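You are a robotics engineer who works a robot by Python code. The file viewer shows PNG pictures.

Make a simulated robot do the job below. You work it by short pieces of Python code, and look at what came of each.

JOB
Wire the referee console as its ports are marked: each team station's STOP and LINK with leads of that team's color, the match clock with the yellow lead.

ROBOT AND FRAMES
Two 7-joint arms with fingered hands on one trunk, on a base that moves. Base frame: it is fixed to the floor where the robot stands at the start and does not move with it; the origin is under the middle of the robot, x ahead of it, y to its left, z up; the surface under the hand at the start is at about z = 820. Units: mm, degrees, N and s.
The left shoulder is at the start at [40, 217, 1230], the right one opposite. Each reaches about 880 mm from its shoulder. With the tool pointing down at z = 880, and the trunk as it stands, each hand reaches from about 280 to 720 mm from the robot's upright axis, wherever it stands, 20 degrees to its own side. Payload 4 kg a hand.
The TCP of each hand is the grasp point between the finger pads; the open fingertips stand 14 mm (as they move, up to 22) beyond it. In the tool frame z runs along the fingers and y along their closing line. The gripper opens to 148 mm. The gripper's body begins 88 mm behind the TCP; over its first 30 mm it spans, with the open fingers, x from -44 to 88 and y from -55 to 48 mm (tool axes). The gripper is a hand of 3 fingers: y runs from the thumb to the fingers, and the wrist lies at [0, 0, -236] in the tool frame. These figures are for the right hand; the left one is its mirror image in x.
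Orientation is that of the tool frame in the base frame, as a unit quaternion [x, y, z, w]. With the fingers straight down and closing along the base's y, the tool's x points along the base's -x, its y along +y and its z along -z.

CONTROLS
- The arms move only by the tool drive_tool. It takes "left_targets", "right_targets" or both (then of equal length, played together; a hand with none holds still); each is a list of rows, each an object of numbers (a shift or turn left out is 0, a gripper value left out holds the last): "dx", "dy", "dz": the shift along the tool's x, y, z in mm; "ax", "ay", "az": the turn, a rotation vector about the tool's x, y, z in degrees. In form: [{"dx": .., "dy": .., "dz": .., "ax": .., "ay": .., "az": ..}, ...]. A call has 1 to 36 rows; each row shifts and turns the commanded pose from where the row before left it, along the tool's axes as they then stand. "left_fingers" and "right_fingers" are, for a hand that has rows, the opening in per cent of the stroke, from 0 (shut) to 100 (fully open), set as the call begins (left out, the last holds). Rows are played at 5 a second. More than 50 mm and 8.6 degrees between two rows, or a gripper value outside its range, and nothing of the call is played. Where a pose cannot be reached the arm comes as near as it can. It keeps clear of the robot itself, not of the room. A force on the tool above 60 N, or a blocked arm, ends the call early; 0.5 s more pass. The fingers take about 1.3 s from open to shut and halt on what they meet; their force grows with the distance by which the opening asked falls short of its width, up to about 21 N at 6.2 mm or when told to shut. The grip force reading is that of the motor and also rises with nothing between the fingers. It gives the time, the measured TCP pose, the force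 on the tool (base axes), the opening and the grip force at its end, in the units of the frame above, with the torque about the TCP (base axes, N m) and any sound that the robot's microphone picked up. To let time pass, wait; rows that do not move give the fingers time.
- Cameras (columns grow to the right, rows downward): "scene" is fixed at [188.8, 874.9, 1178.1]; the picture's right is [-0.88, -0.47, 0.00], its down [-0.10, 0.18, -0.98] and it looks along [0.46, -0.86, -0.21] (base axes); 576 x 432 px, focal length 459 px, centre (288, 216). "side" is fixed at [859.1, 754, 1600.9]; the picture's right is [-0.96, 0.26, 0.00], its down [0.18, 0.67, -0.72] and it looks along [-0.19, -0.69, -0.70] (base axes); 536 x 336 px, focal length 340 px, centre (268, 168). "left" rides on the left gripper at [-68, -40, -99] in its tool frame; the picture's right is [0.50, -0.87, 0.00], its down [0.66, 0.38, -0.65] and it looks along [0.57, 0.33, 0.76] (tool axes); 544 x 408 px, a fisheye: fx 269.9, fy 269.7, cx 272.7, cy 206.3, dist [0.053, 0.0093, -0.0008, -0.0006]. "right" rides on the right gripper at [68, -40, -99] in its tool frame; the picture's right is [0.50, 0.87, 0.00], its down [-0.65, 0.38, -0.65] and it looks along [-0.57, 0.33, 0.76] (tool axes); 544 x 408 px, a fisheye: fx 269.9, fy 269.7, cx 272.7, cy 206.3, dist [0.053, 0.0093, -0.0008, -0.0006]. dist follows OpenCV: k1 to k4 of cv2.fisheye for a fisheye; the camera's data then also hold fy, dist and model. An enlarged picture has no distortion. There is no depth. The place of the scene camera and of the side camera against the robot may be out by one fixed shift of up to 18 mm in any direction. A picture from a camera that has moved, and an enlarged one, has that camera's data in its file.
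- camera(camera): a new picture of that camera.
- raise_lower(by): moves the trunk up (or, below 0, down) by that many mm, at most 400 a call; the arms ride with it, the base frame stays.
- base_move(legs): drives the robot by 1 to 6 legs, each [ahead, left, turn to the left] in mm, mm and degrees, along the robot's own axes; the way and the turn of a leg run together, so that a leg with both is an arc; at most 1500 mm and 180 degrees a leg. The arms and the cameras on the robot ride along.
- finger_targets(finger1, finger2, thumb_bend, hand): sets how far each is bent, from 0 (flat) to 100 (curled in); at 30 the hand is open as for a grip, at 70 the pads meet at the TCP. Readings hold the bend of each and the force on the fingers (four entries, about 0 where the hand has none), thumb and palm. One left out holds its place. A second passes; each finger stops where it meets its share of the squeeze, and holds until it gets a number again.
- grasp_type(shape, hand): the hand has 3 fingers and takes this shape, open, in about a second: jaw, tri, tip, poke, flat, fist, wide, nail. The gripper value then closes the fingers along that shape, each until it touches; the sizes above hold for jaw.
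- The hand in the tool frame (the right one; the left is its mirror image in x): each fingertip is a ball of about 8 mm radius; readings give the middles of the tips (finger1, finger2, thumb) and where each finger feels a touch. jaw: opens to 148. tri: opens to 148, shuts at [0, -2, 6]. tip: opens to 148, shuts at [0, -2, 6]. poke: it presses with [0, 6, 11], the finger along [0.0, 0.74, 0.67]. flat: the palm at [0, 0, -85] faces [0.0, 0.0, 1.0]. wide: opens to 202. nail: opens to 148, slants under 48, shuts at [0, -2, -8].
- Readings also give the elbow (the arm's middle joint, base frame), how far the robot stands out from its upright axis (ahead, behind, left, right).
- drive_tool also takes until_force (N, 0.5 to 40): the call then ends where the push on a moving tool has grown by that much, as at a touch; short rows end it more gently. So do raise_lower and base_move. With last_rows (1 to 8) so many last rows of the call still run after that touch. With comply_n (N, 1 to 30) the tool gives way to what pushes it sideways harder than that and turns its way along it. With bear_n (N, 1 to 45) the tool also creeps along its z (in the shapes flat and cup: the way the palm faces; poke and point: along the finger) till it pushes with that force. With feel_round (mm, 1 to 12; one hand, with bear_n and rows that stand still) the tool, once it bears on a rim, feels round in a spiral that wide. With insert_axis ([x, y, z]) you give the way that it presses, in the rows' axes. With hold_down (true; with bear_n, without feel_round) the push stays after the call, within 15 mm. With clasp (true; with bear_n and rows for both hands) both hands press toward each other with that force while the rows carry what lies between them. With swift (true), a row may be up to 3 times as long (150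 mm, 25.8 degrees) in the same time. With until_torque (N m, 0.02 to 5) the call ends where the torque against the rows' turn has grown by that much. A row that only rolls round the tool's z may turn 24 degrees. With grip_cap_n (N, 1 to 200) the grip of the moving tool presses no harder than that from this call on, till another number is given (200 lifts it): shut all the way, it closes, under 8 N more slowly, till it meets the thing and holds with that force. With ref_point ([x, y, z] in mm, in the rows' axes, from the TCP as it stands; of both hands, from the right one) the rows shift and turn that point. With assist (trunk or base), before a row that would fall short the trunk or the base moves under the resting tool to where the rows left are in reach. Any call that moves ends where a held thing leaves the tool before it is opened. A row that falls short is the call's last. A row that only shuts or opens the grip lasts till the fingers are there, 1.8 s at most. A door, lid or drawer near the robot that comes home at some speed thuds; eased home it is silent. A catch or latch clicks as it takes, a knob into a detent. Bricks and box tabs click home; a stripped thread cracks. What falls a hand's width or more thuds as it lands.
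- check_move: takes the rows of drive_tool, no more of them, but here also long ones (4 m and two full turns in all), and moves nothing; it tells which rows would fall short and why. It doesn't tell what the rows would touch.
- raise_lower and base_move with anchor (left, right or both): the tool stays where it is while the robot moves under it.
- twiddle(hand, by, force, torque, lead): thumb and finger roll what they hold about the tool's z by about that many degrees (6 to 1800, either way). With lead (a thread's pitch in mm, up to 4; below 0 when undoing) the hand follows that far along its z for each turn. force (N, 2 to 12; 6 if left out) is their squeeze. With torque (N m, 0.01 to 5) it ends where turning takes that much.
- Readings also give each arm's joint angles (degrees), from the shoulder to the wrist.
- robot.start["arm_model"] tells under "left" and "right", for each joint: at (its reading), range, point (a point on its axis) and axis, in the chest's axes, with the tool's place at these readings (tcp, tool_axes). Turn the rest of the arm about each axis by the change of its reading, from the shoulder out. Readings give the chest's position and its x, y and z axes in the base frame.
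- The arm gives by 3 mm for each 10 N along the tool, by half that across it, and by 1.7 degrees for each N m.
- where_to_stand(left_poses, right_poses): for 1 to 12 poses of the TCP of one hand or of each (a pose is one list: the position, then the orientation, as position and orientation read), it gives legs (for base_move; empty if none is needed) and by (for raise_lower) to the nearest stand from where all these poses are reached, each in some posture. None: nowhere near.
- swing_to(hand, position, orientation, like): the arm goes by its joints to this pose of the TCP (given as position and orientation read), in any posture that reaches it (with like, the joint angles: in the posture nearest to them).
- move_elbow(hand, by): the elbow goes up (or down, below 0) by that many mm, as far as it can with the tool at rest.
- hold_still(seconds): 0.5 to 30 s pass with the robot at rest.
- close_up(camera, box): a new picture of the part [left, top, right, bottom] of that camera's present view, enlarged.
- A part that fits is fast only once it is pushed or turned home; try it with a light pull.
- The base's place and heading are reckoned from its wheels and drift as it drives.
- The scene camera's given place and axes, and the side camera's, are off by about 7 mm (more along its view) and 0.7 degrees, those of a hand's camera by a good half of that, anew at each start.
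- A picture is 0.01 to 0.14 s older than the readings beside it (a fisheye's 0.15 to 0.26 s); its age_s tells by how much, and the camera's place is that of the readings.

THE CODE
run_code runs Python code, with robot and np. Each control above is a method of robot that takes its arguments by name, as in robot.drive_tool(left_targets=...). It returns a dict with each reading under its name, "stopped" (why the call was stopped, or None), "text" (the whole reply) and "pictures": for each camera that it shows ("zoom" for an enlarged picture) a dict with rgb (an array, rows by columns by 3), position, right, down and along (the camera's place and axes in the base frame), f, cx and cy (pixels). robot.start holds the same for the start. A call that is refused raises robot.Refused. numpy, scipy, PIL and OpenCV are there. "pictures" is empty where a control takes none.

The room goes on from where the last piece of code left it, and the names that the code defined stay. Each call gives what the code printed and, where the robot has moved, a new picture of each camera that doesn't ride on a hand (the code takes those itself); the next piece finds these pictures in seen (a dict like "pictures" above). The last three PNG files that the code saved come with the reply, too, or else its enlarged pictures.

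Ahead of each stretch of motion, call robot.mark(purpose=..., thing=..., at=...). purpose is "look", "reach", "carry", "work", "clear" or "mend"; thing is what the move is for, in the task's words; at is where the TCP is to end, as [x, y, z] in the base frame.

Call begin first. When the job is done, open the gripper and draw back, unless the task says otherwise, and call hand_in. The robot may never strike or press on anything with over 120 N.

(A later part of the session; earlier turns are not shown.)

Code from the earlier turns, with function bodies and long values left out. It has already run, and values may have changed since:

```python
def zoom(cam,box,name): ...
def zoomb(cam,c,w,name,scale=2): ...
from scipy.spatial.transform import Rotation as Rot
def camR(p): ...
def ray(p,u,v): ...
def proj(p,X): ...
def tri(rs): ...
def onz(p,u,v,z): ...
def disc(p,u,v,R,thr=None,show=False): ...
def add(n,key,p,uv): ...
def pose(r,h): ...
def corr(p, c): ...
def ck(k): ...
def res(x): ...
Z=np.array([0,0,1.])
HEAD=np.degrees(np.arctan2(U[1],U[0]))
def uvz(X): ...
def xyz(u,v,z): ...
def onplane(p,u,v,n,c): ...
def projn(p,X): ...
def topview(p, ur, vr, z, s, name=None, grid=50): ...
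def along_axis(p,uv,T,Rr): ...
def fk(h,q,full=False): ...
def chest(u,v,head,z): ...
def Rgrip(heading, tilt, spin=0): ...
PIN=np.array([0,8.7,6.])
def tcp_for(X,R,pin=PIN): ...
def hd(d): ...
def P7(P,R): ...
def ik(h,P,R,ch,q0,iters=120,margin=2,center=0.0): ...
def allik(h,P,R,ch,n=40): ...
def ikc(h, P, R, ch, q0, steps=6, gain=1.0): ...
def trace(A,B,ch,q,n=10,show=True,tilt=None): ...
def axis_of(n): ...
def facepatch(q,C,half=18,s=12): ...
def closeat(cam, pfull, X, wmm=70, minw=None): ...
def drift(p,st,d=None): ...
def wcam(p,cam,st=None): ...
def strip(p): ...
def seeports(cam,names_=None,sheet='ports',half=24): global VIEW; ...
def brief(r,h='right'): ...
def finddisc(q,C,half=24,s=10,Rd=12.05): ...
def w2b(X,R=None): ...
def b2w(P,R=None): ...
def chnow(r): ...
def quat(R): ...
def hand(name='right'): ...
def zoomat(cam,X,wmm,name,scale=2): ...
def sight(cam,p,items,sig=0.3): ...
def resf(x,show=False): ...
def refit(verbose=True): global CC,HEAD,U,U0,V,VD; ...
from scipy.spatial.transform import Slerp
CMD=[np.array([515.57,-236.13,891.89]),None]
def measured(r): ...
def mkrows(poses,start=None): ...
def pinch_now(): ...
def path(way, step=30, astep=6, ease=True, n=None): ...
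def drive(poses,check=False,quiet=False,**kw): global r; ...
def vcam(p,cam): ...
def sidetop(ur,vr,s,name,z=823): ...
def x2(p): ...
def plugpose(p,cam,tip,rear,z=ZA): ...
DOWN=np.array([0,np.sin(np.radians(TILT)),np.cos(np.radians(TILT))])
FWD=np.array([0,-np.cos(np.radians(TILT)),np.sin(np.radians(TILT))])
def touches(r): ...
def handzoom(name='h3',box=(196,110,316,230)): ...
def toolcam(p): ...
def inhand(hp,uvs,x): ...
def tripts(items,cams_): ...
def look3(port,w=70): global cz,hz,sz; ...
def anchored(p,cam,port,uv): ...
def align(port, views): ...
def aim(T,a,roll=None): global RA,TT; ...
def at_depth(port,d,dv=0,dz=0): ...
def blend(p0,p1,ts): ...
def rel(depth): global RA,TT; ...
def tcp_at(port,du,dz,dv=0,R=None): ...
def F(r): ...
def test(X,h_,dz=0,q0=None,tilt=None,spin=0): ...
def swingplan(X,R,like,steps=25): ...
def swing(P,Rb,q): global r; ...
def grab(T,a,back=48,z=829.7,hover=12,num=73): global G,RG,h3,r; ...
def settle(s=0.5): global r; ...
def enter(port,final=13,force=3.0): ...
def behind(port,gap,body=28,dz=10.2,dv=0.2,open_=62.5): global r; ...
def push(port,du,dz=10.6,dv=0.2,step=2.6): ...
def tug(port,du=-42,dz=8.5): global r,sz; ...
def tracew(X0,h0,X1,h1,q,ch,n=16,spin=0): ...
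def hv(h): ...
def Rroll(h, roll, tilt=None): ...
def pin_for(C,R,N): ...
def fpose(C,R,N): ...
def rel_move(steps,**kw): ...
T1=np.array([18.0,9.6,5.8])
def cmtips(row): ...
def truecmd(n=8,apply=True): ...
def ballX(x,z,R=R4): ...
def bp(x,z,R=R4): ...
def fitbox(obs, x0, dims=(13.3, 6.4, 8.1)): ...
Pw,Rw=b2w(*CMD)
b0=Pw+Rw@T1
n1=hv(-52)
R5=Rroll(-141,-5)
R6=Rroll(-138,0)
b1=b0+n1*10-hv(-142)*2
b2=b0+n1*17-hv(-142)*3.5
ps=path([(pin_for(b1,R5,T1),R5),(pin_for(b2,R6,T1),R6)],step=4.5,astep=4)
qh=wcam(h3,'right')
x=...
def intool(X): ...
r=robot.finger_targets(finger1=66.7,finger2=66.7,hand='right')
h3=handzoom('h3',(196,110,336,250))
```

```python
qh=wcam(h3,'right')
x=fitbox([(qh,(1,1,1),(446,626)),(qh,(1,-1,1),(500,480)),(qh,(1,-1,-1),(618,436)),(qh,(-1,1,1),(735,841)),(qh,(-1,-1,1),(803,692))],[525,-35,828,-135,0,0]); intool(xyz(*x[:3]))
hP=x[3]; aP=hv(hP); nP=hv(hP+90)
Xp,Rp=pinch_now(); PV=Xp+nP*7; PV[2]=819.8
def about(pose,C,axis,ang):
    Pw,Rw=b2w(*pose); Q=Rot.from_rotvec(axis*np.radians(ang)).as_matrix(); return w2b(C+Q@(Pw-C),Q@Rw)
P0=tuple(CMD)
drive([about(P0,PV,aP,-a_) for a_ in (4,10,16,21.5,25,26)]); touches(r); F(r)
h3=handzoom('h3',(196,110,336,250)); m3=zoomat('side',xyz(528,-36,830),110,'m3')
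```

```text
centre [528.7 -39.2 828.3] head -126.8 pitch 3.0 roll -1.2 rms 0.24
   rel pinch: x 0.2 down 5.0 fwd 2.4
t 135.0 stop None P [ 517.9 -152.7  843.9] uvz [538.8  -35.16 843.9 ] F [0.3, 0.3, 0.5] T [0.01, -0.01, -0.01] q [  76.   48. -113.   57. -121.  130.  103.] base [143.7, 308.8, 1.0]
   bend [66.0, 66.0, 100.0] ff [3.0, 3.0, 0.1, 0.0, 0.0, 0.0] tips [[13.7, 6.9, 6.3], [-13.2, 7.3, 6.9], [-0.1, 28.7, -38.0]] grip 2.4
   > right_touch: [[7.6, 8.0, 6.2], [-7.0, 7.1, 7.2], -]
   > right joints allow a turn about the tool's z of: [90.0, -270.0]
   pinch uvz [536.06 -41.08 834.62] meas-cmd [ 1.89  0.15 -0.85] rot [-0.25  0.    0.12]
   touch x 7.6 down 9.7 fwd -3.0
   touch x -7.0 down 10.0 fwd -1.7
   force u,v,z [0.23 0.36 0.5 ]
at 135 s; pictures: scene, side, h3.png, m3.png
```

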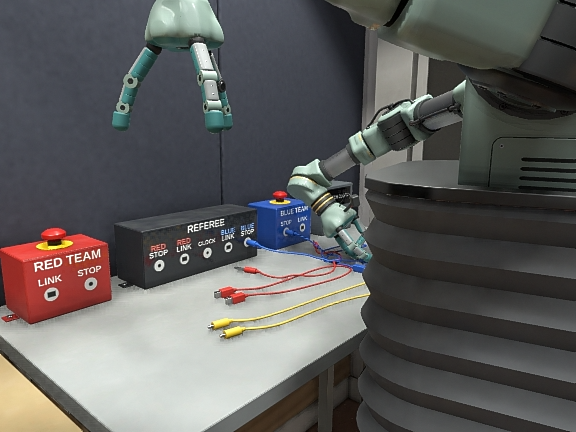

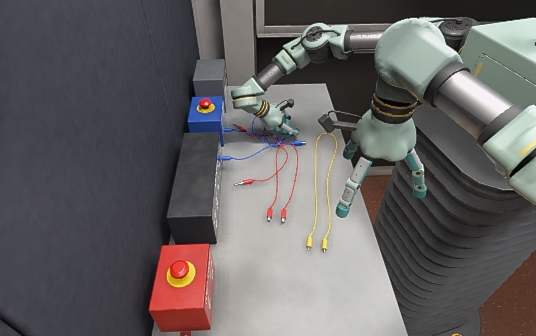

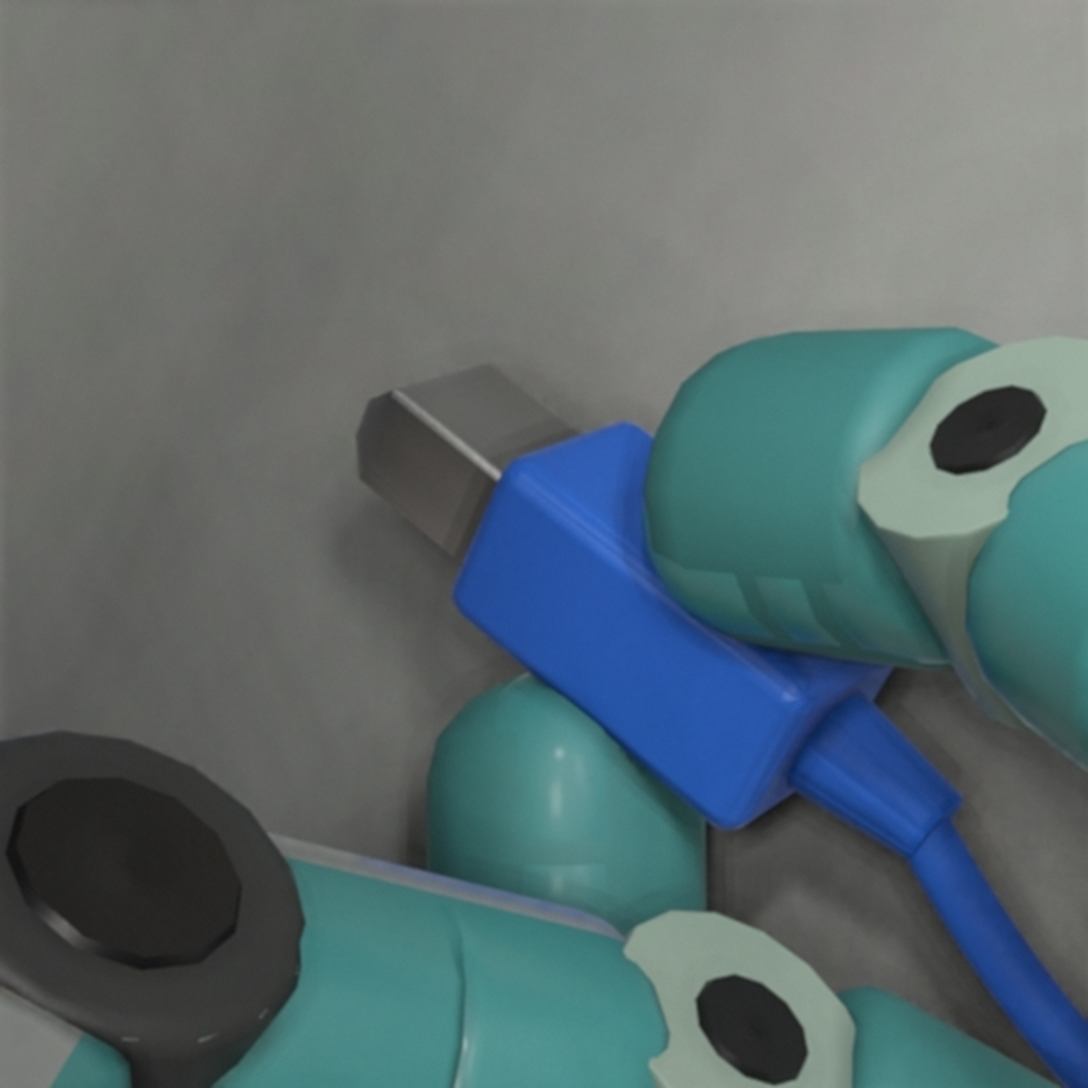

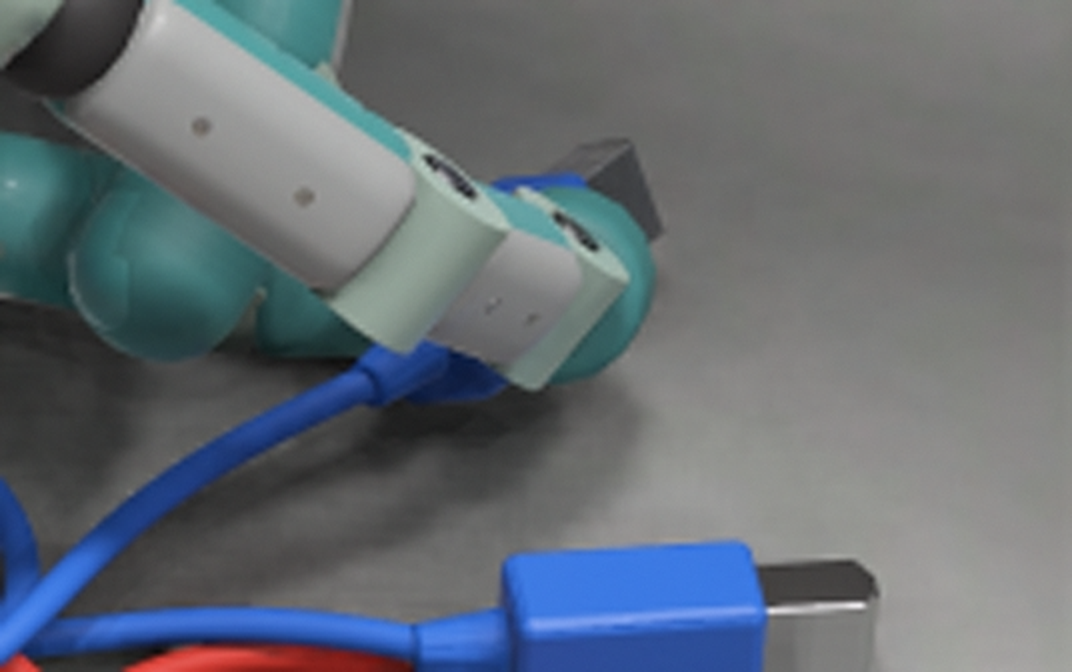

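```python
r=robot.finger_targets(finger2=63.3,hand='right'); brief(r); touches(r)
h3=handzoom('h3',(196,110,336,250)); m3=zoomat('side',xyz(528,-36,830),110,'m3')
```

```text
t 136.3 stop None P [ 517.5 -154.1  846.4] uvz [538.71 -36.62 846.4 ] F [0.8, -1.6, 5.5] T [-0.06, -0.08, -0.03] q [  76.   48. -113.   57. -121.  130.  103.] base [143.8, 308.8, 1.0]
   bend [66.0, 64.0, 100.0] ff [0.3, 5.0, 0.0, 0.1, 0.0, 0.1] tips [[13.7, 6.9, 6.3], [-16.0, 10.3, 6.8], [-0.1, 28.7, -38.0]] grip 2.9
   > right_touch: [-, [-18.3, 15.7, 12.1], -]
   touch x -18.3 down 18.9 fwd -5.9
at 136 s; pictures: scene, side, h3.png, m3.png
```

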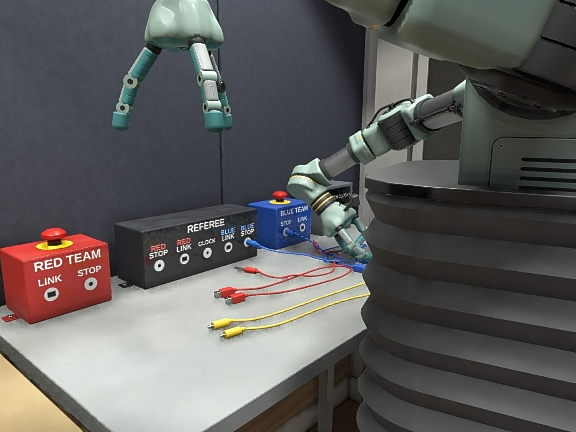

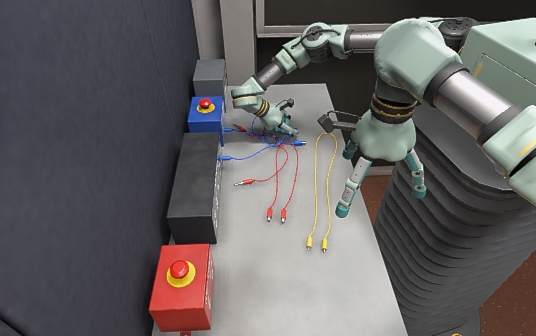

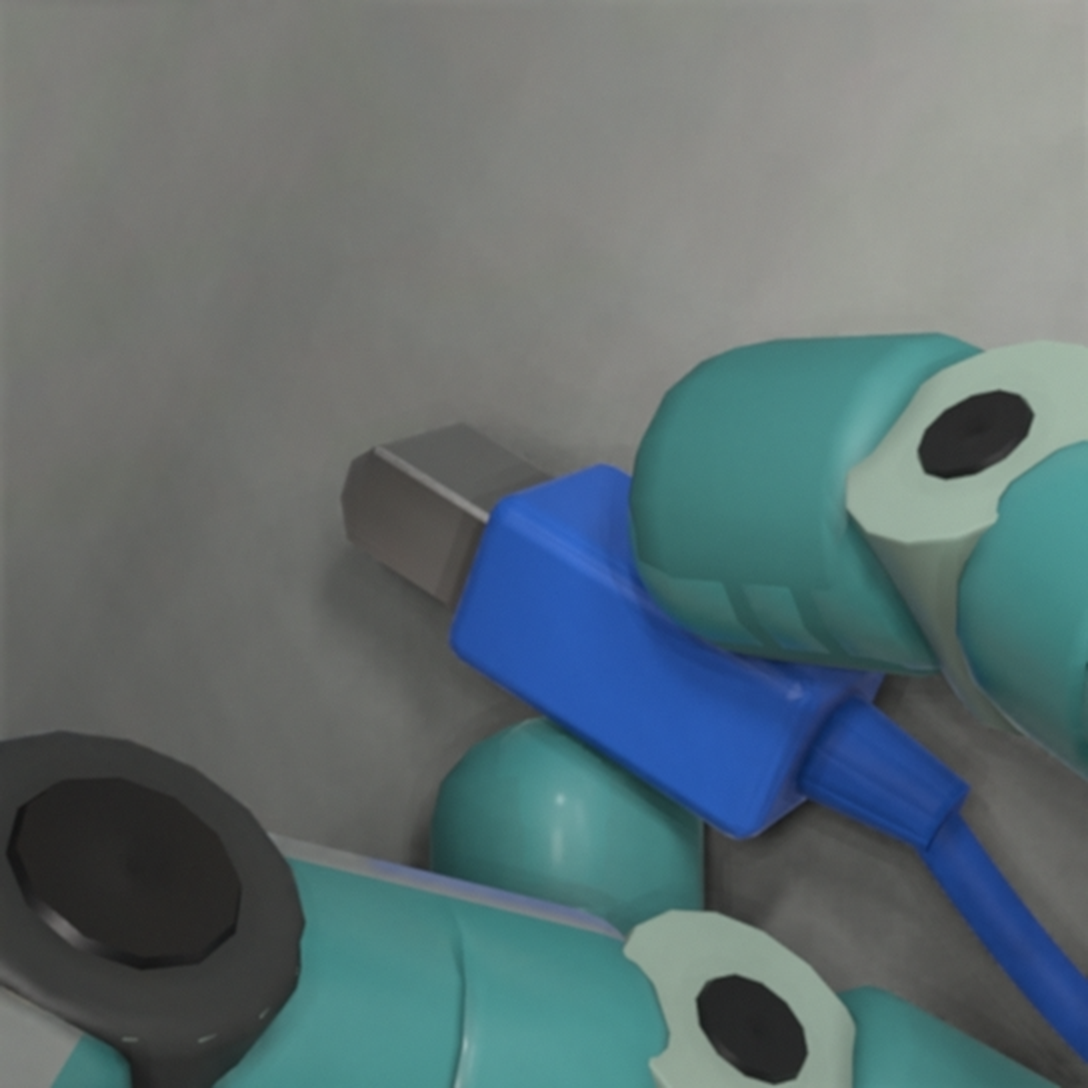

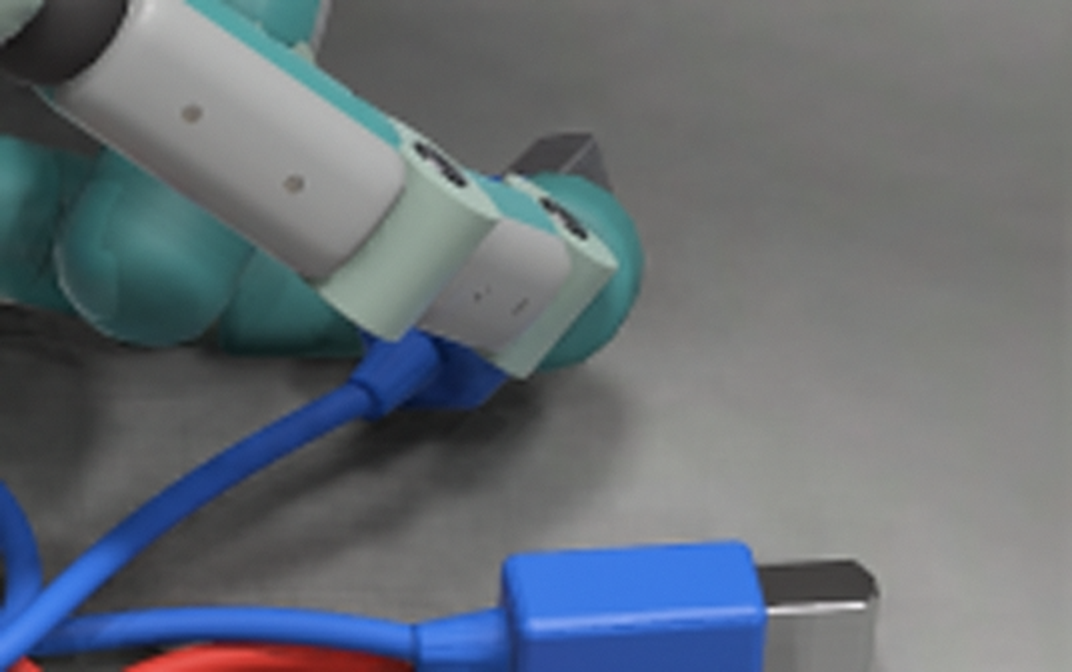

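```python
qh=wcam(h3,'right')
x=fitbox([(qh,(1,1,1),(447,648)),(qh,(1,-1,1),(498,502)),(qh,(1,-1,-1),(608,459)),(qh,(-1,1,1),(748,845)),(qh,(-1,-1,1),(803,694))],[533,-40,829,-127,0,-26]); intool(xyz(*x[:3]))
hP=x[3]; aP=hv(hP); nP=hv(hP+90); th=np.radians(-x[5])
PV=xyz(*x[:3])+nP*(7*np.cos(th)-8*np.sin(th)); PV[2]=819.7
T1c=np.array([12.8,6.9,6.0])
for nm,pp in (('meas',measured(r)),('cmd',CMD)):
    Pw,Rw=b2w(*pp); b=Pw+Rw@T1c-PV; print(nm,'f1 ball',b@nP,b[2],b@aP); b=Pw+Rw@np.array([-17,10.3,6.5])-PV; print('   f2',b@nP,b[2])
```

```text
centre [533.7 -43.7 830.1] head -125.4 pitch 2.3 roll -25.9 rms 0.24
   rel pinch: x -2.0 down 7.3 fwd 2.7
meas f1 ball -12.041440077893487 24.0344482253214 -4.34987988751475
   f2 13.662959568465137 9.104106421633674
cmd f1 ball -14.645871343661186 22.356951500030846 -3.297031978812972
   f2 10.940758045698306 7.207459294863156
at 136 s; pictures: none, as the robot has not moved
```

```python
P1=tuple(CMD); Pw1,Rw1=b2w(*P1); b1=Pw1+Rw1@T1c
ps=[]
for dx_,dz_,un in [(1.5,0.5,3),(3.5,0.6,8),(5.5,0.5,14),(7.5,0.4,20),(9.5,0.4,24),(11,0.4,26)]:
    R_=Rot.from_rotvec(aP*np.radians(un)).as_matrix()@Rw1
    ps.append(w2b(b1+nP*dx_+Z*dz_-R_@T1c,R_))
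drive(ps); touches(r); settle()
h3=handzoom('h3',(196,110,336,250)); m3=zoomat('side',xyz(535,-45,830),110,'m3')
```

```text
t 138.0 stop None P [ 521.5 -160.2  850.6] uvz [543.96 -41.69 850.6 ] F [-0.5, 0.3, 0.4] T [0.01, -0.01, 0.0] q [  78.   57. -107.   85. -135.  120.  140.] base [143.8, 308.8, 1.0]
   bend [66.0, 63.0, 100.0] ff [0.2, 0.0, 0.0, 0.0, 0.0, 0.0] tips [[13.5, 8.4, 5.7], [-17.4, 10.2, 6.7], [-0.1, 28.7, -38.0]] grip 0.1
   > right joints allow a turn about the tool's z of: [50.0, -320.0]
   pinch uvz [545.02 -49.24 840.66] meas-cmd [ 0.3  -0.32 -0.75] rot [-0.03 -0.07 -0.07]
   settled: meas-cmd uvz [ 0.08 -0.19 -0.82] ff [0.2, 0.1]
   force u,v,z [0.19 0.1  0.18]
at 139 s; pictures: scene, side, h3.png, m3.png
```

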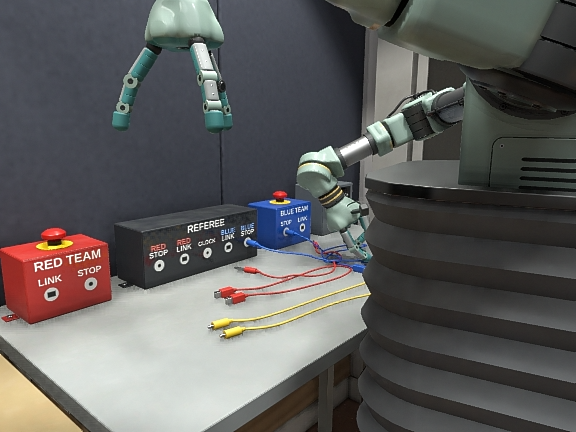

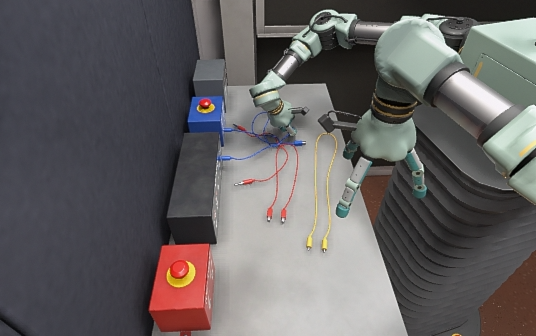

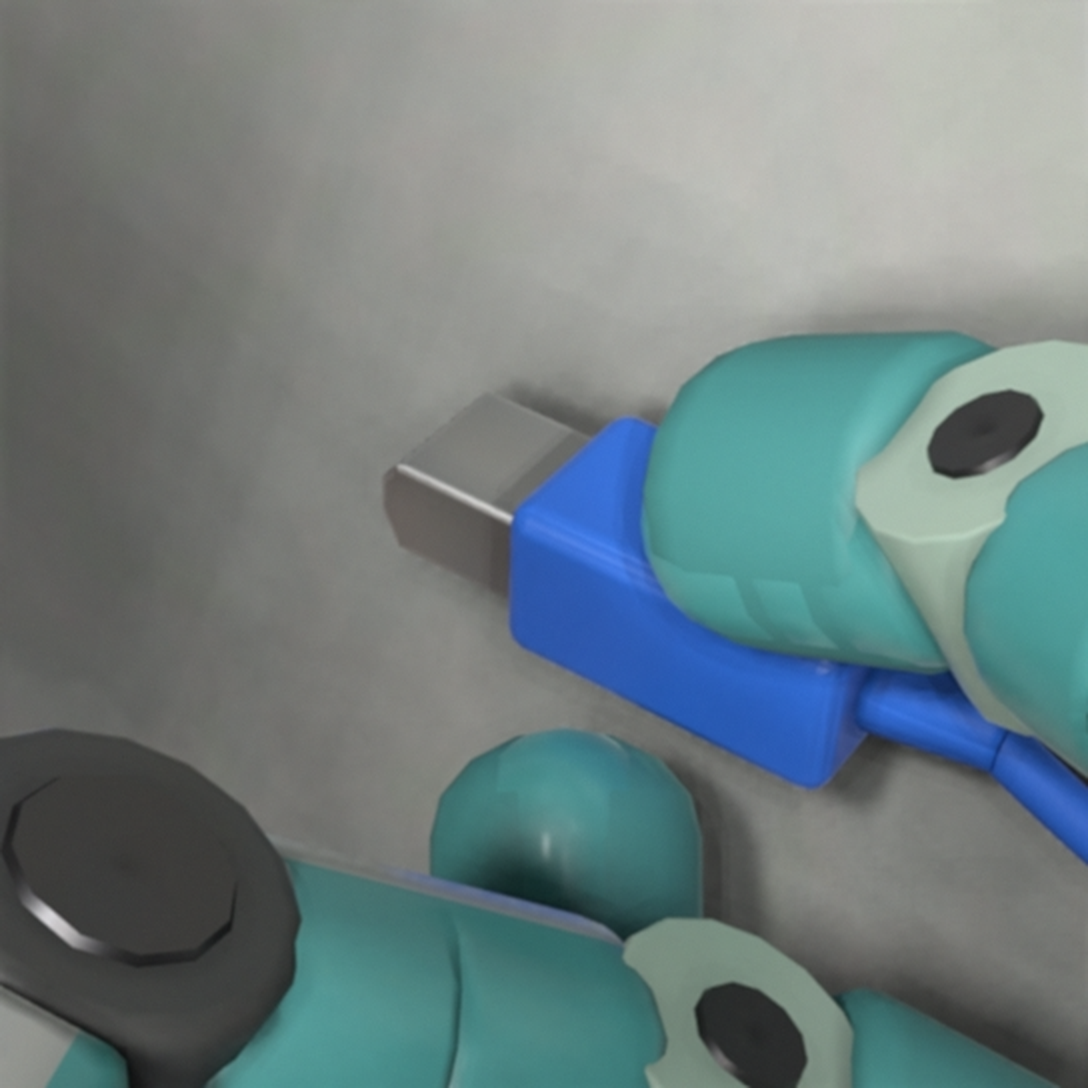

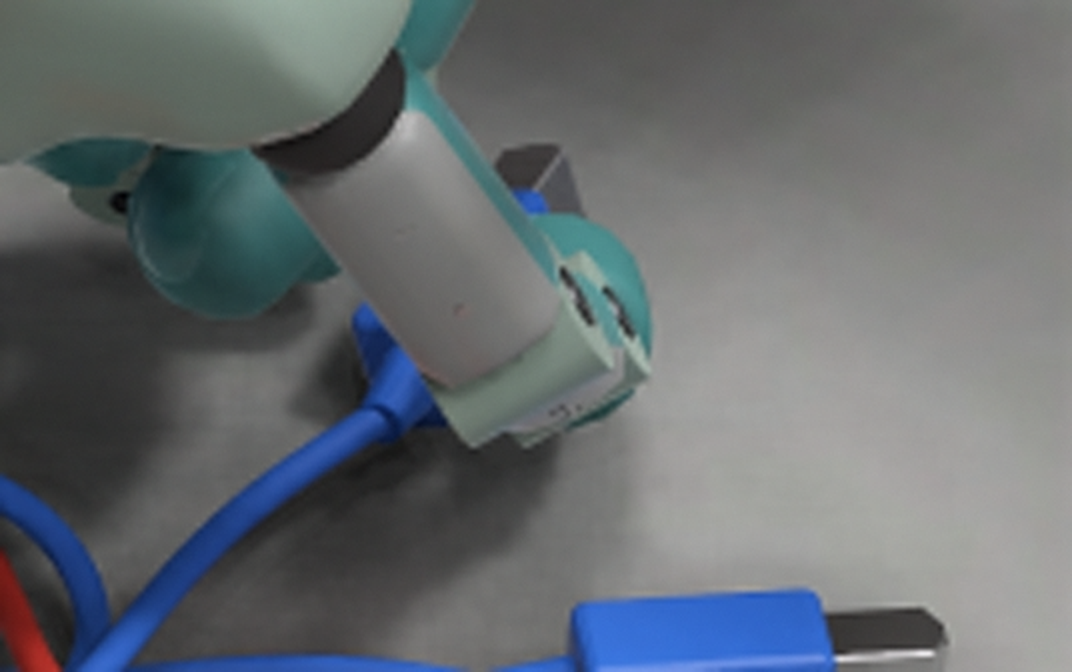

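```python
qh=wcam(h3,'right')
x=fitbox([(qh,(1,1,1),(510,639)),(qh,(1,-1,1),(512,511)),(qh,(1,-1,-1),(631,413)),(qh,(-1,1,1),(816,793)),(qh,(-1,-1,1),(832,664))],[540,-48,829,-120,0,-30]); intool(xyz(*x[:3]))
PVo=PV.copy()
hP=x[3]; aP=hv(hP); nP=hv(hP+90); th=np.radians(-x[5])
PV=xyz(*x[:3])+nP*(7*np.cos(th)-8*np.sin(th)); PV[2]=819.7; print('pivot moved',(PV-PVo)@nP)
for nm,pp in (('meas',measured(r)),('cmd',CMD)):
    Pw,Rw=b2w(*pp); b=Pw+Rw@T1c-PV; print(nm,'f1 ball',b@nP,b[2],b@aP); b=Pw+Rw@np.array([-17,10.3,6.5])-PV; print('   f2',b@nP,b[2],b@aP)
m4=zoomat('side',xyz(570,-15,828),200,'m4')
```

```text
centre [541.7 -49.3 829.6] head -117.4 pitch 2.7 roll -18.4 rms 0.28
   rel pinch: x 1.9 down 10.9 fwd 2.5
pivot moved 11.046410343928125
meas f1 ball -14.032221026604926 21.942776082421233 -4.61455846666538
   f2 14.753155964443891 19.530632988909815 3.4745476137134657
cmd f1 ball -14.19550453473479 22.756951500030823 -4.735375771945608
   f2 14.598192230841999 20.357118169451155 3.327739417449248
at 139 s; pictures: m4.png
```

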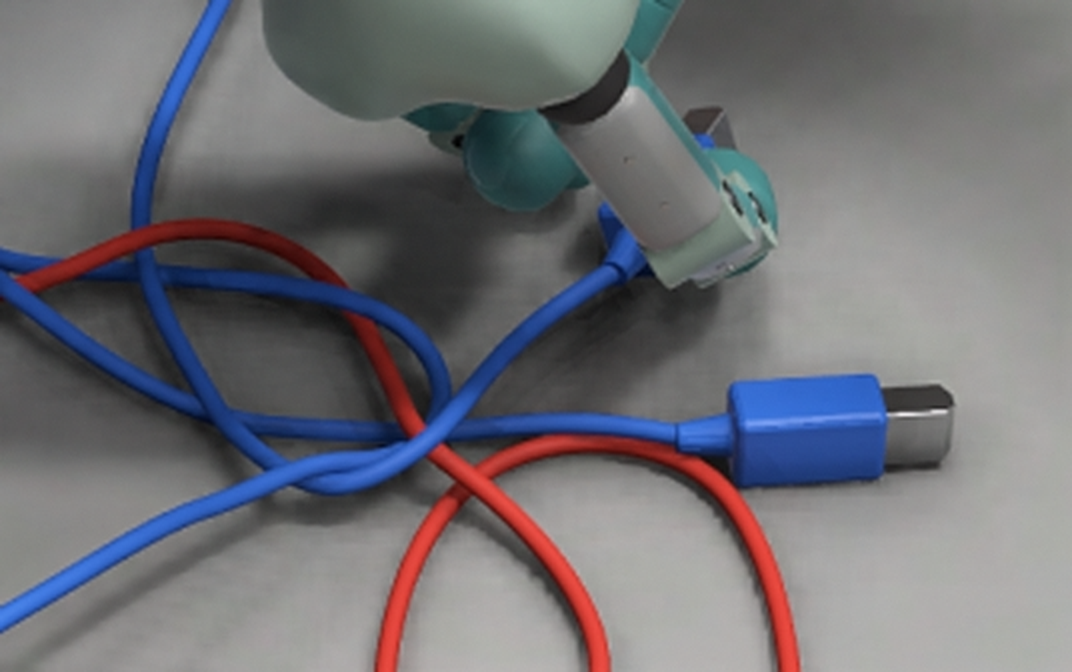

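```python
ch=chnow(r); q0=np.array(r['right_joint angles'])
Cp=xyz(538,-47,836)
for h in (-150,-135,-120,-105):
    Rw_=Rgrip(HEAD+h,0); tip=np.array([-87,50,4.]); Pt=Cp+Z*15-Rw_@tip
    P_,Rb=w2b(Pt,Rw_); q_,e,el=ikc('right',P_,Rb,ch,q0,3); print(h,uvz(Pt).round(),np.round(q_),round(e,1),np.round(uvz(b2w(el))))
print(r['text'][:3000])
```

```text
-150 [451.   3. 855.] [  -3.   70.  -12.  128. -151.  111.  167.] 0.2 [ 262. -202. 1097.]
-135 [441. -21. 855.] [  51.   87.  -81.  128. -134.   80.  170.] 0.3 [ 283. -221. 1205.]
-120 [438. -47. 855.] [  61.   91.  -93.  126. -131.   77.  151.] 0.0 [ 266. -227. 1217.]
-105 [441. -73. 855.] [  65.   93.  -96.  122. -128.   75.  131.] 0.1 [ 253. -231. 1223.]
time: 138.5
left_position: [581.6, 418.6, 1161.8]
left_orientation: [-0.009, 1.0, 0.001, -0.001]
left_ft_force: [-0.2, 0.3, -0.9]
left_mean force: [0.13, 0.27, 0.45]
left_torque: [0.02, -0.01, -0.04]
left_width: 147.7
left_grasp_force: 0.0
left_shape: jaw
left_bend: [30.0, 30.0, 30.0]
left_finger forces: [0.1, 0.0, 0.0, 0.0, 0.0, 0.0]
left_fingertips: [[-71.0, 40.5, 6.4], [71.6, 41.6, 6.2], [-0.1, -82.4, 5.8]]
left_joint angles: [111.1, 28.3, -87.0, 104.7, -109.9, 120.5, -52.9]
left_elbow: [489.8, 676.3, 1352.9]
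right_position: [521.3, -160.1, 850.6]
right_orientation: [0.481, 0.826, -0.255, -0.15]
right_ft_force: [-0.2, 0.4, 0.1]
right_mean force: [0.21, 0.06, 0.18]
right_torque: [-0.02, 0.02, -0.04]
right_width: 35.2
right_grasp_force: 0.0
right_shape: fingers
right_bend: [66.0, 63.0, 100.0]
right_finger forces: [0.2, 0.1, 0.0, 0.0, 0.1, 0.0]
right_fingertips: [[13.5, 8.4, 5.7], [-17.4, 10.2, 6.7], [-0.1, 28.7, -38.0]]
right_joint angles: [78.1, 57.4, -106.6, 85.2, -135.1, 120.0, 140.1]
right_elbow: [405.5, -195.4, 1174.8]
trunk travel left (down, up): [-401.0, 104.0]
robot x, y, heading: [143.7, 308.8, 1.0]
stands out: [546.0, 276.0, 422.0, 581.0]
chest position: [147.6, 309.3, 1229.8]
chest axes: [[0.9999, 0.0158, -0.0044], [-0.0158, 0.9999, 0.0012], [0.0044, -0.0011, 1.0]]
at 139 s; pictures: none, as the robot has not moved
```

```python
RW=Rgrip(HEAD-120,0); Pt=xyz(438,-47,858)
robot.mark(purpose='mend',thing='blue LINK lead plug (roll it flat)',at=list(map(float,w2b(Pt))))
Xp,Rp=pinch_now()
Rm_=Slerp([0,1],Rot.from_matrix([Rp,RW]))(0.2).as_matrix()
ps=path([(Xp+Z*16-nP*6,Rm_),(Pt+RW@PIN,RW)],step=25,astep=6.5)
print(len(ps)); drive(ps)
r=robot.finger_targets(finger1=18,finger2=18,hand='right'); brief(r); settle()
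p=hand(); m3=zoomat('side',xyz(535,-45,835),130,'m3')
```

```text
8
t 140.7 stop None P [ 419.7 -132.   859. ] uvz [438.45 -36.55 859.  ] F [0.4, 0.0, -0.9] T [0.02, 0.0, -0.02] q [  66.   91.  -97.  127. -132.   78.  151.] base [143.7, 308.8, 1.0]
   bend [66.0, 63.0, 100.0] ff [0.1, 0.0, 0.0, 0.1, 0.0, 0.0] tips [[13.5, 8.4, 5.7], [-17.4, 10.2, 6.7], [-0.1, 28.7, -38.0]] grip 0.1
   > right joints allow a turn about the tool's z of: [20.0, -320.0]
   pinch uvz [441.89 -38.84 851.62] meas-cmd [-0.3   0.75 -0.31] rot [-0.45  0.16  0.06]
t 142.1 stop None P [ 419.9 -132.2  859.1] uvz [438.69 -36.7  859.1 ] F [-0.4, 0.6, 0.0] T [0.04, -0.04, 0.02] q [  66.   91.  -97.  127. -132.   78.  151.] base [143.7, 308.8, 1.0]
   bend [37.0, 33.0, 100.0] ff [0.0, 0.0, 0.0, 0.0, 0.1, 0.1] tips [[60.2, 35.0, 8.6], [-64.6, 37.2, 7.4], [-0.1, 28.7, -38.0]] grip 0.0
   settled: meas-cmd uvz [-0.35  0.58 -0.16] ff [0.1, 0.1]
   force u,v,z [-0.37  0.49  0.41]
at 143 s; pictures: scene, side, right.png, m3.png
```

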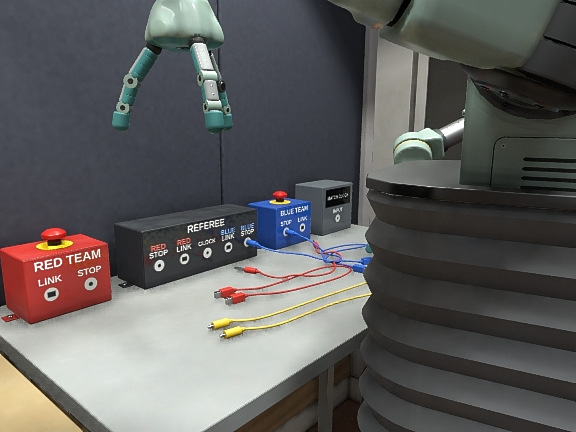

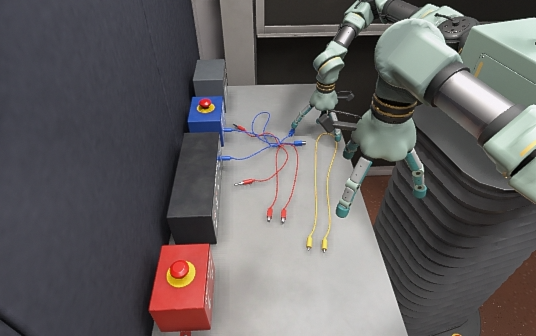

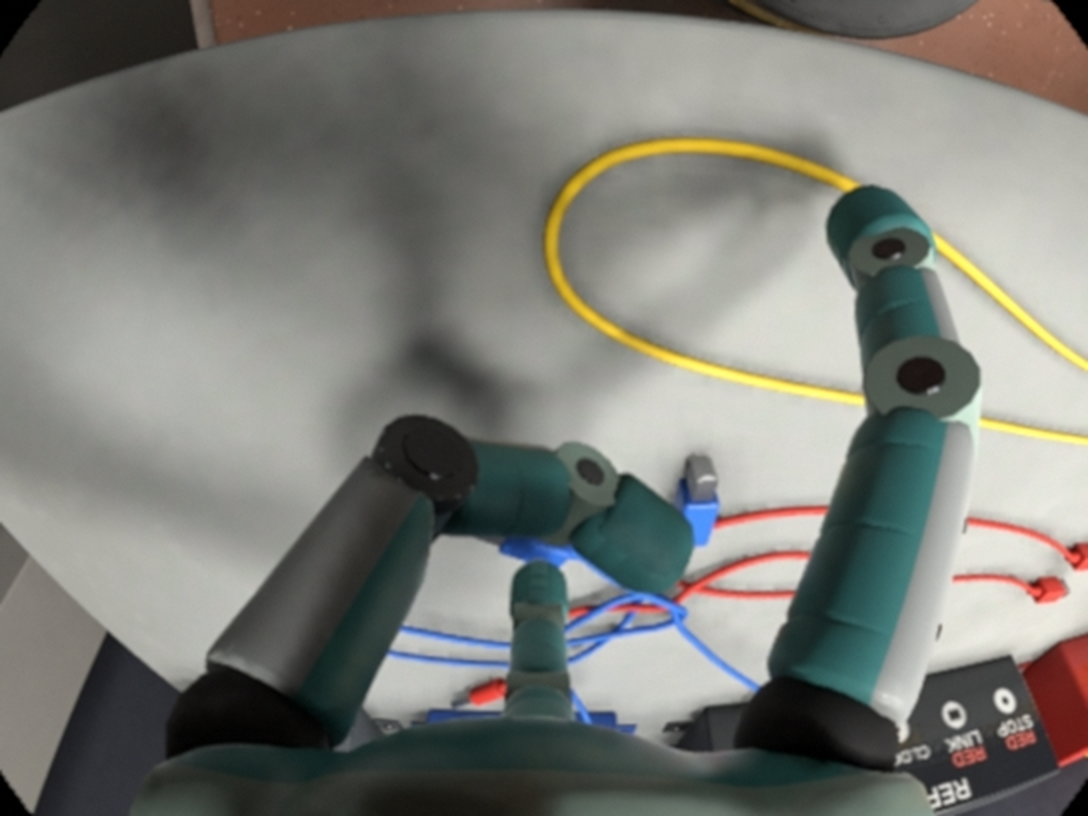

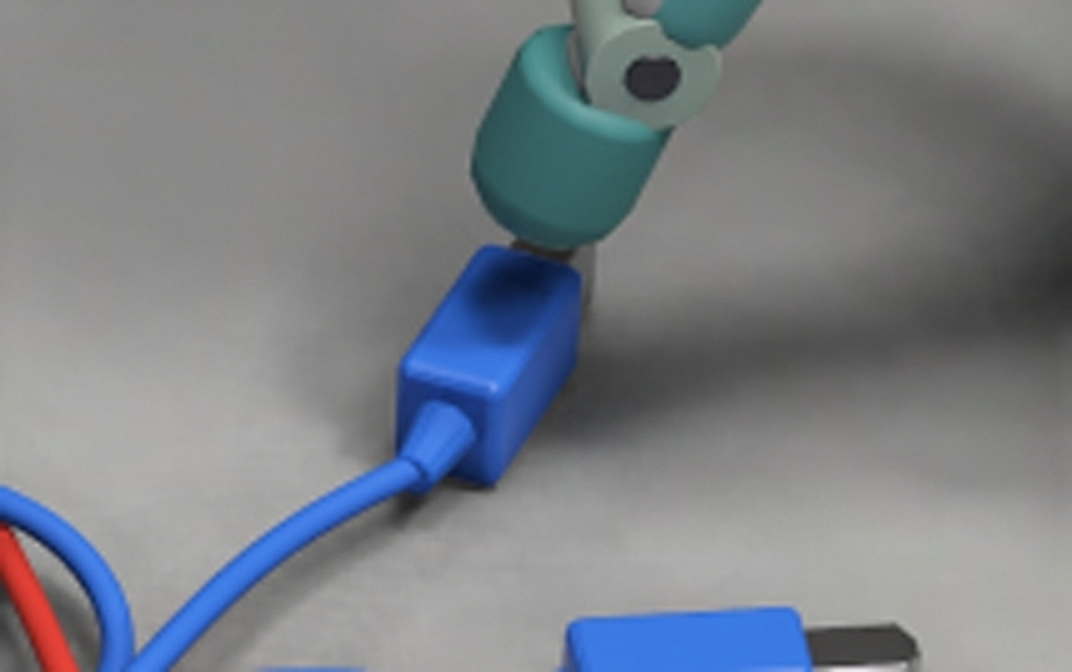

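```python
print(r['right_bend'],r['right_fingertips'])
qs=wcam(m3,'side')
x=fitbox([(qs,(1,1,1),(484,241)),(qs,(1,-1,1),(585,264)),(qs,(-1,1,1),(396,366)),(qs,(-1,-1,1),(501,389)),(qs,(-1,-1,-1),(497,492)),(qs,(1,-1,-1),(579,364))],[538,-47,828,-117,0,0])
TW=np.array(r['right_fingertips'][1]); Pw,Rw=b2w(*measured(r)); print('tip2',uvz(Pw+Rw@TW),proj(qs,Pw+Rw@TW))
h3=handzoom('h3',(232,240,312,320)); qh=wcam(h3,'right'); print(proj(qh,Pw+Rw@TW))
```

```text
[22.0, 19.0, 100.0] [[78.7, 45.7, 0.7], [-82.2, 47.4, 0.4], [0.0, 27.8, -39.0]]
centre [539.9 -48.1 828.3] head -117.8 pitch -1.2 roll -2.0 rms 0.23
tip2 [532.53 -46.4  857.32] [565.42 179.93]
[503.07 774.29]
at 143 s; pictures: h3.png
```

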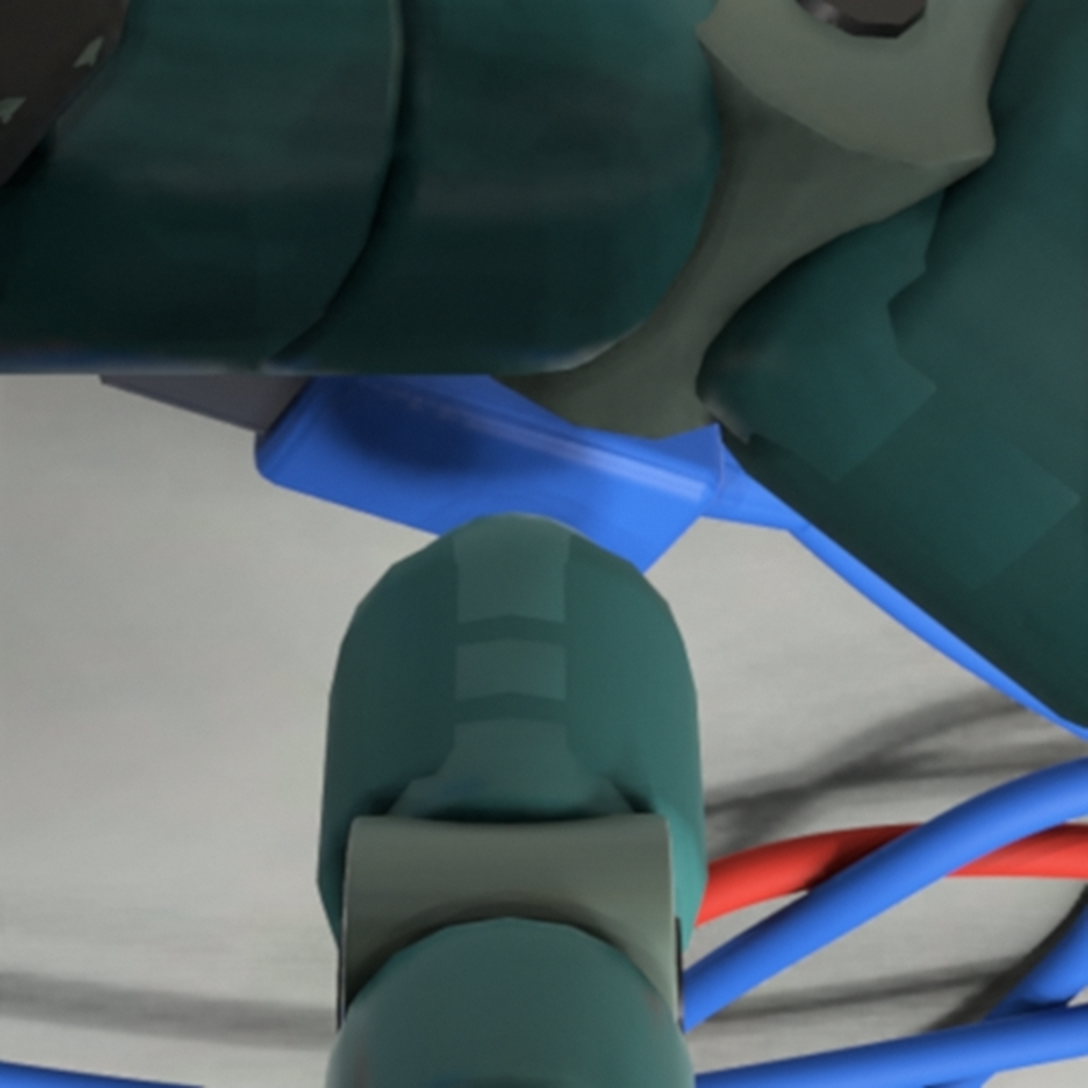

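```python
x=fitbox([(qs,(1,1,1),(484,241)),(qs,(1,-1,1),(585,264)),(qs,(-1,1,1),(396,366)),(qs,(-1,-1,1),(501,389)),(qs,(-1,-1,-1),(497,492)),(qs,(1,-1,-1),(579,364)),(qh,(1,1,1),(249,463)),(qh,(-1,-1,1),(718,497))],[538,-47,828,-117,0,0])
hP=x[3]; aP=hv(hP); nP=hv(hP+90); PV=xyz(x[0],x[1],820)+nP*7+aP*0.5
TW=np.array([-83.4,48.1,-0.2])
def wp(x_,z_): return w2b(PV+nP*x_+Z*z_-RW@TW,RW)
robot.mark(purpose='work',thing='blue LINK lead plug (roll it flat)',at=list(map(float,wp(20,18)[0])))
drive([wp(x_,z_) for x_,z_ in [(-8,35),(-4,31),(-2.5,27.5),(-2.5,25),(-2.5,23.6),(-2.5,22.8),(-2.5,22.8)]]); touches(r); F(r)
Pw,Rw=b2w(*measured(r))
if r['right_touch'][1] is not None: X=Pw+Rw@np.array(r['right_touch'][1])-PV; print('touch',X@nP,X@aP,X[2])
m3=zoomat('side',xyz(545,-50,832),90,'m3')
```

```text
centre [539.5 -48.8 827. ] head -117.9 pitch -0.2 roll -1.7 rms 0.69
t 144.4 stop None P [ 428.4 -139.   842.8] uvz [448.47 -41.47 842.8 ] F [0.8, 0.3, 0.7] T [-0.01, 0.0, 0.01] q [  65.   90.  -97.  124. -131.   75.  151.] base [143.7, 308.8, 1.0]
   bend [18.0, 18.0, 99.0] ff [0.0, 0.0, 0.0, 0.1, 0.0, 0.0] tips [[83.3, 48.0, -0.8], [-82.7, 48.2, -1.3], [-0.5, 28.1, -32.2]] grip 0.0
   > right joints allow a turn about the tool's z of: [20.0, -320.0]
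   pinch uvz [451.37 -44.39 837.73] meas-cmd [-0.   -0.55  1.2 ] rot [-0.41  0.22  0.04]
   force u,v,z [0.71 0.47 0.7 ]
Traceback (most recent call last):
  File "code109", line 8, in <module>
    if r['right_touch'][1] is not None: X=Pw+Rw@np.array(r['right_touch'][1])-PV; print('touch',X@nP,X@aP,X[2])
       ~^^^^^^^^^^^^^^^
KeyError: 'right_touch'
at 144 s; pictures: scene, side
```

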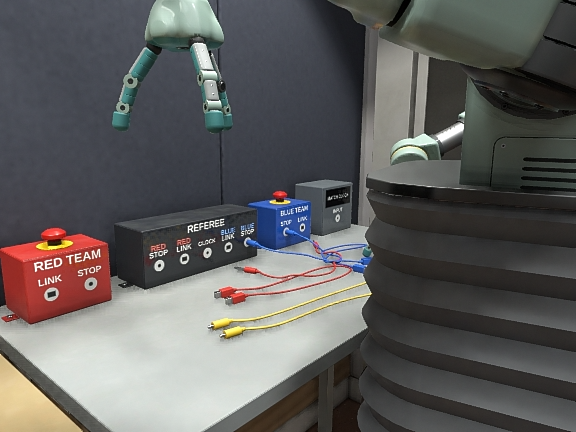

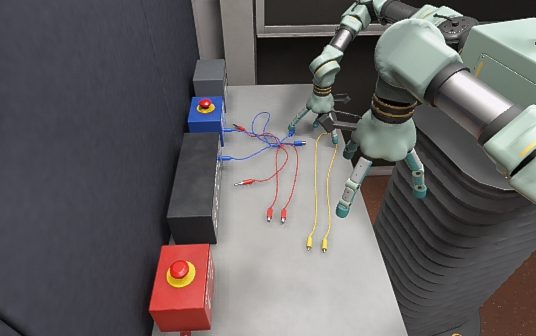

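```python
drive([wp(x_,z_) for x_,z_ in [(-2.5,21.6),(-2.5,20.5),(-2.5,20.5)]]); touches(r); F(r)
def tch(i=1):
    t=r.get('right_touch')
    if t and t[i] is not None:
        Pw,Rw=b2w(*measured(r)); X=Pw+Rw@np.array(t[i])-PV; print('   touch rel pivot n %.1f a %.1f z %.1f'%(X@nP,X@aP,X[2]))
tch()
m3=zoomat('side',xyz(545,-50,832),90,'m3')
```

```text
t 145.6 stop None P [ 429.3 -140.   841.5] uvz [449.57 -42.24 841.5 ] F [-1.0, -0.7, 0.6] T [-0.03, -0.14, -0.02] q [  65.   90.  -98.  123. -131.   75.  151.] base [143.7, 308.8, 1.0]
   bend [18.0, 17.0, 99.0] ff [0.0, 1.2, 0.0, 0.0, 0.1, 0.0] tips [[83.3, 48.0, -0.8], [-84.3, 49.2, -1.3], [0.6, 28.5, -32.7]] grip 1.0
   > right_touch: [-, [-82.6, 49.1, 4.8], -]
   > right joints allow a turn about the tool's z of: [20.0, -320.0]
   pinch uvz [451.89 -44.39 834.25] meas-cmd [ 0.48 -0.66  0.01] rot [-0.49  0.04  0.04]
   touch x -82.6 down 32.1 fwd -37.5
   force u,v,z [-0.82 -0.9   0.6 ]
   touch rel pivot n -2.3 a -0.6 z 15.8
at 146 s; pictures: scene, side, m3.png
```

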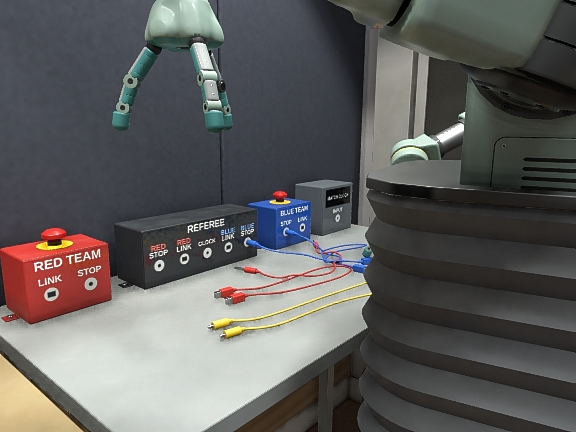

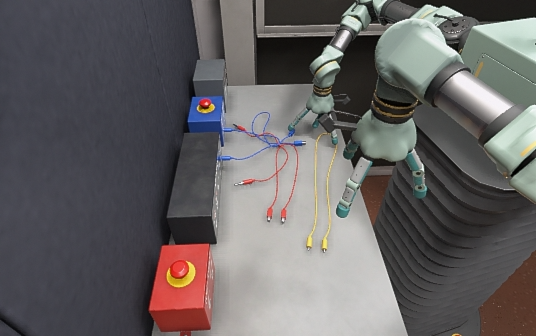

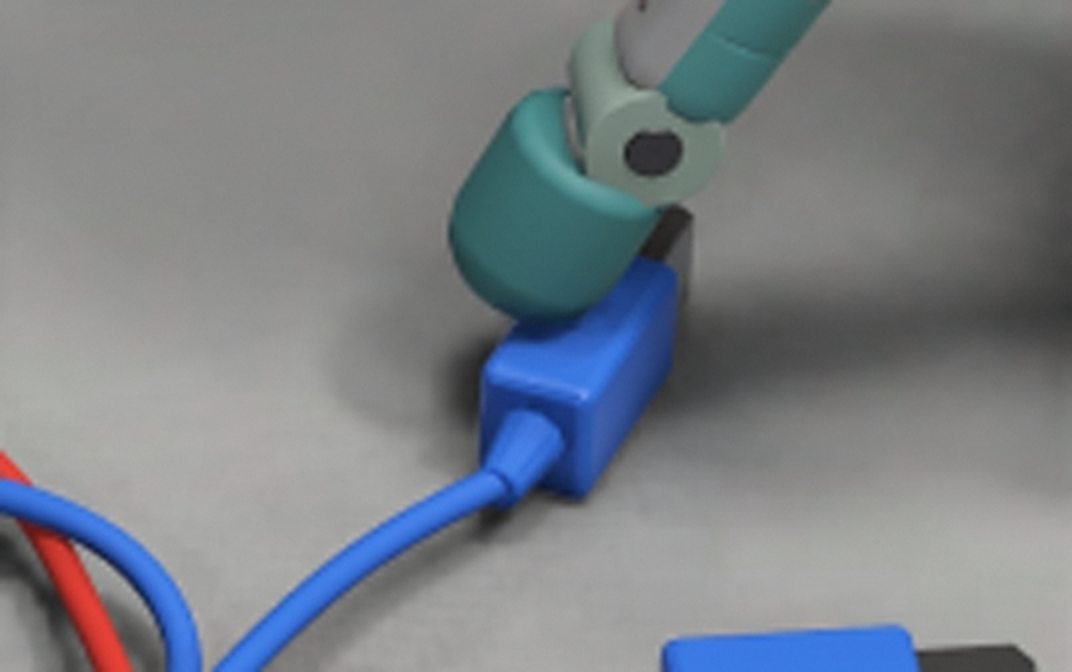

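```python
drive([wp(x_,z_) for x_,z_ in [(-1.8,19.6),(0.5,19.3),(3.5,19.3),(6.5,19.0),(6.5,19.0)]]); touches(r); F(r); tch()
m3=zoomat('side',xyz(545,-50,832),90,'m3')
```

```text
t 147.7 stop None P [ 434.7 -146.6  839.1] uvz [456.29 -47.5  839.1 ] F [1.3, -0.5, -0.6] T [0.03, -0.03, 0.01] q [  65.   89.  -97.  121. -130.   74.  150.] base [143.7, 308.8, 1.0]
   bend [18.0, 19.0, 99.0] ff [0.0, 0.0, 0.0, 0.0, 0.0, 0.0] tips [[83.3, 48.0, -0.8], [-82.3, 46.0, -0.1], [0.4, 28.1, -30.7]] grip 0.1
   > right joints allow a turn about the tool's z of: [20.0, -320.0]
   pinch uvz [459.41 -49.91 832.77] meas-cmd [-0.21 -1.85  0.03] rot [-0.35  0.21  0.01]
   force u,v,z [ 1.38 -0.2  -0.6 ]
at 148 s; pictures: scene, side, m3.png
```

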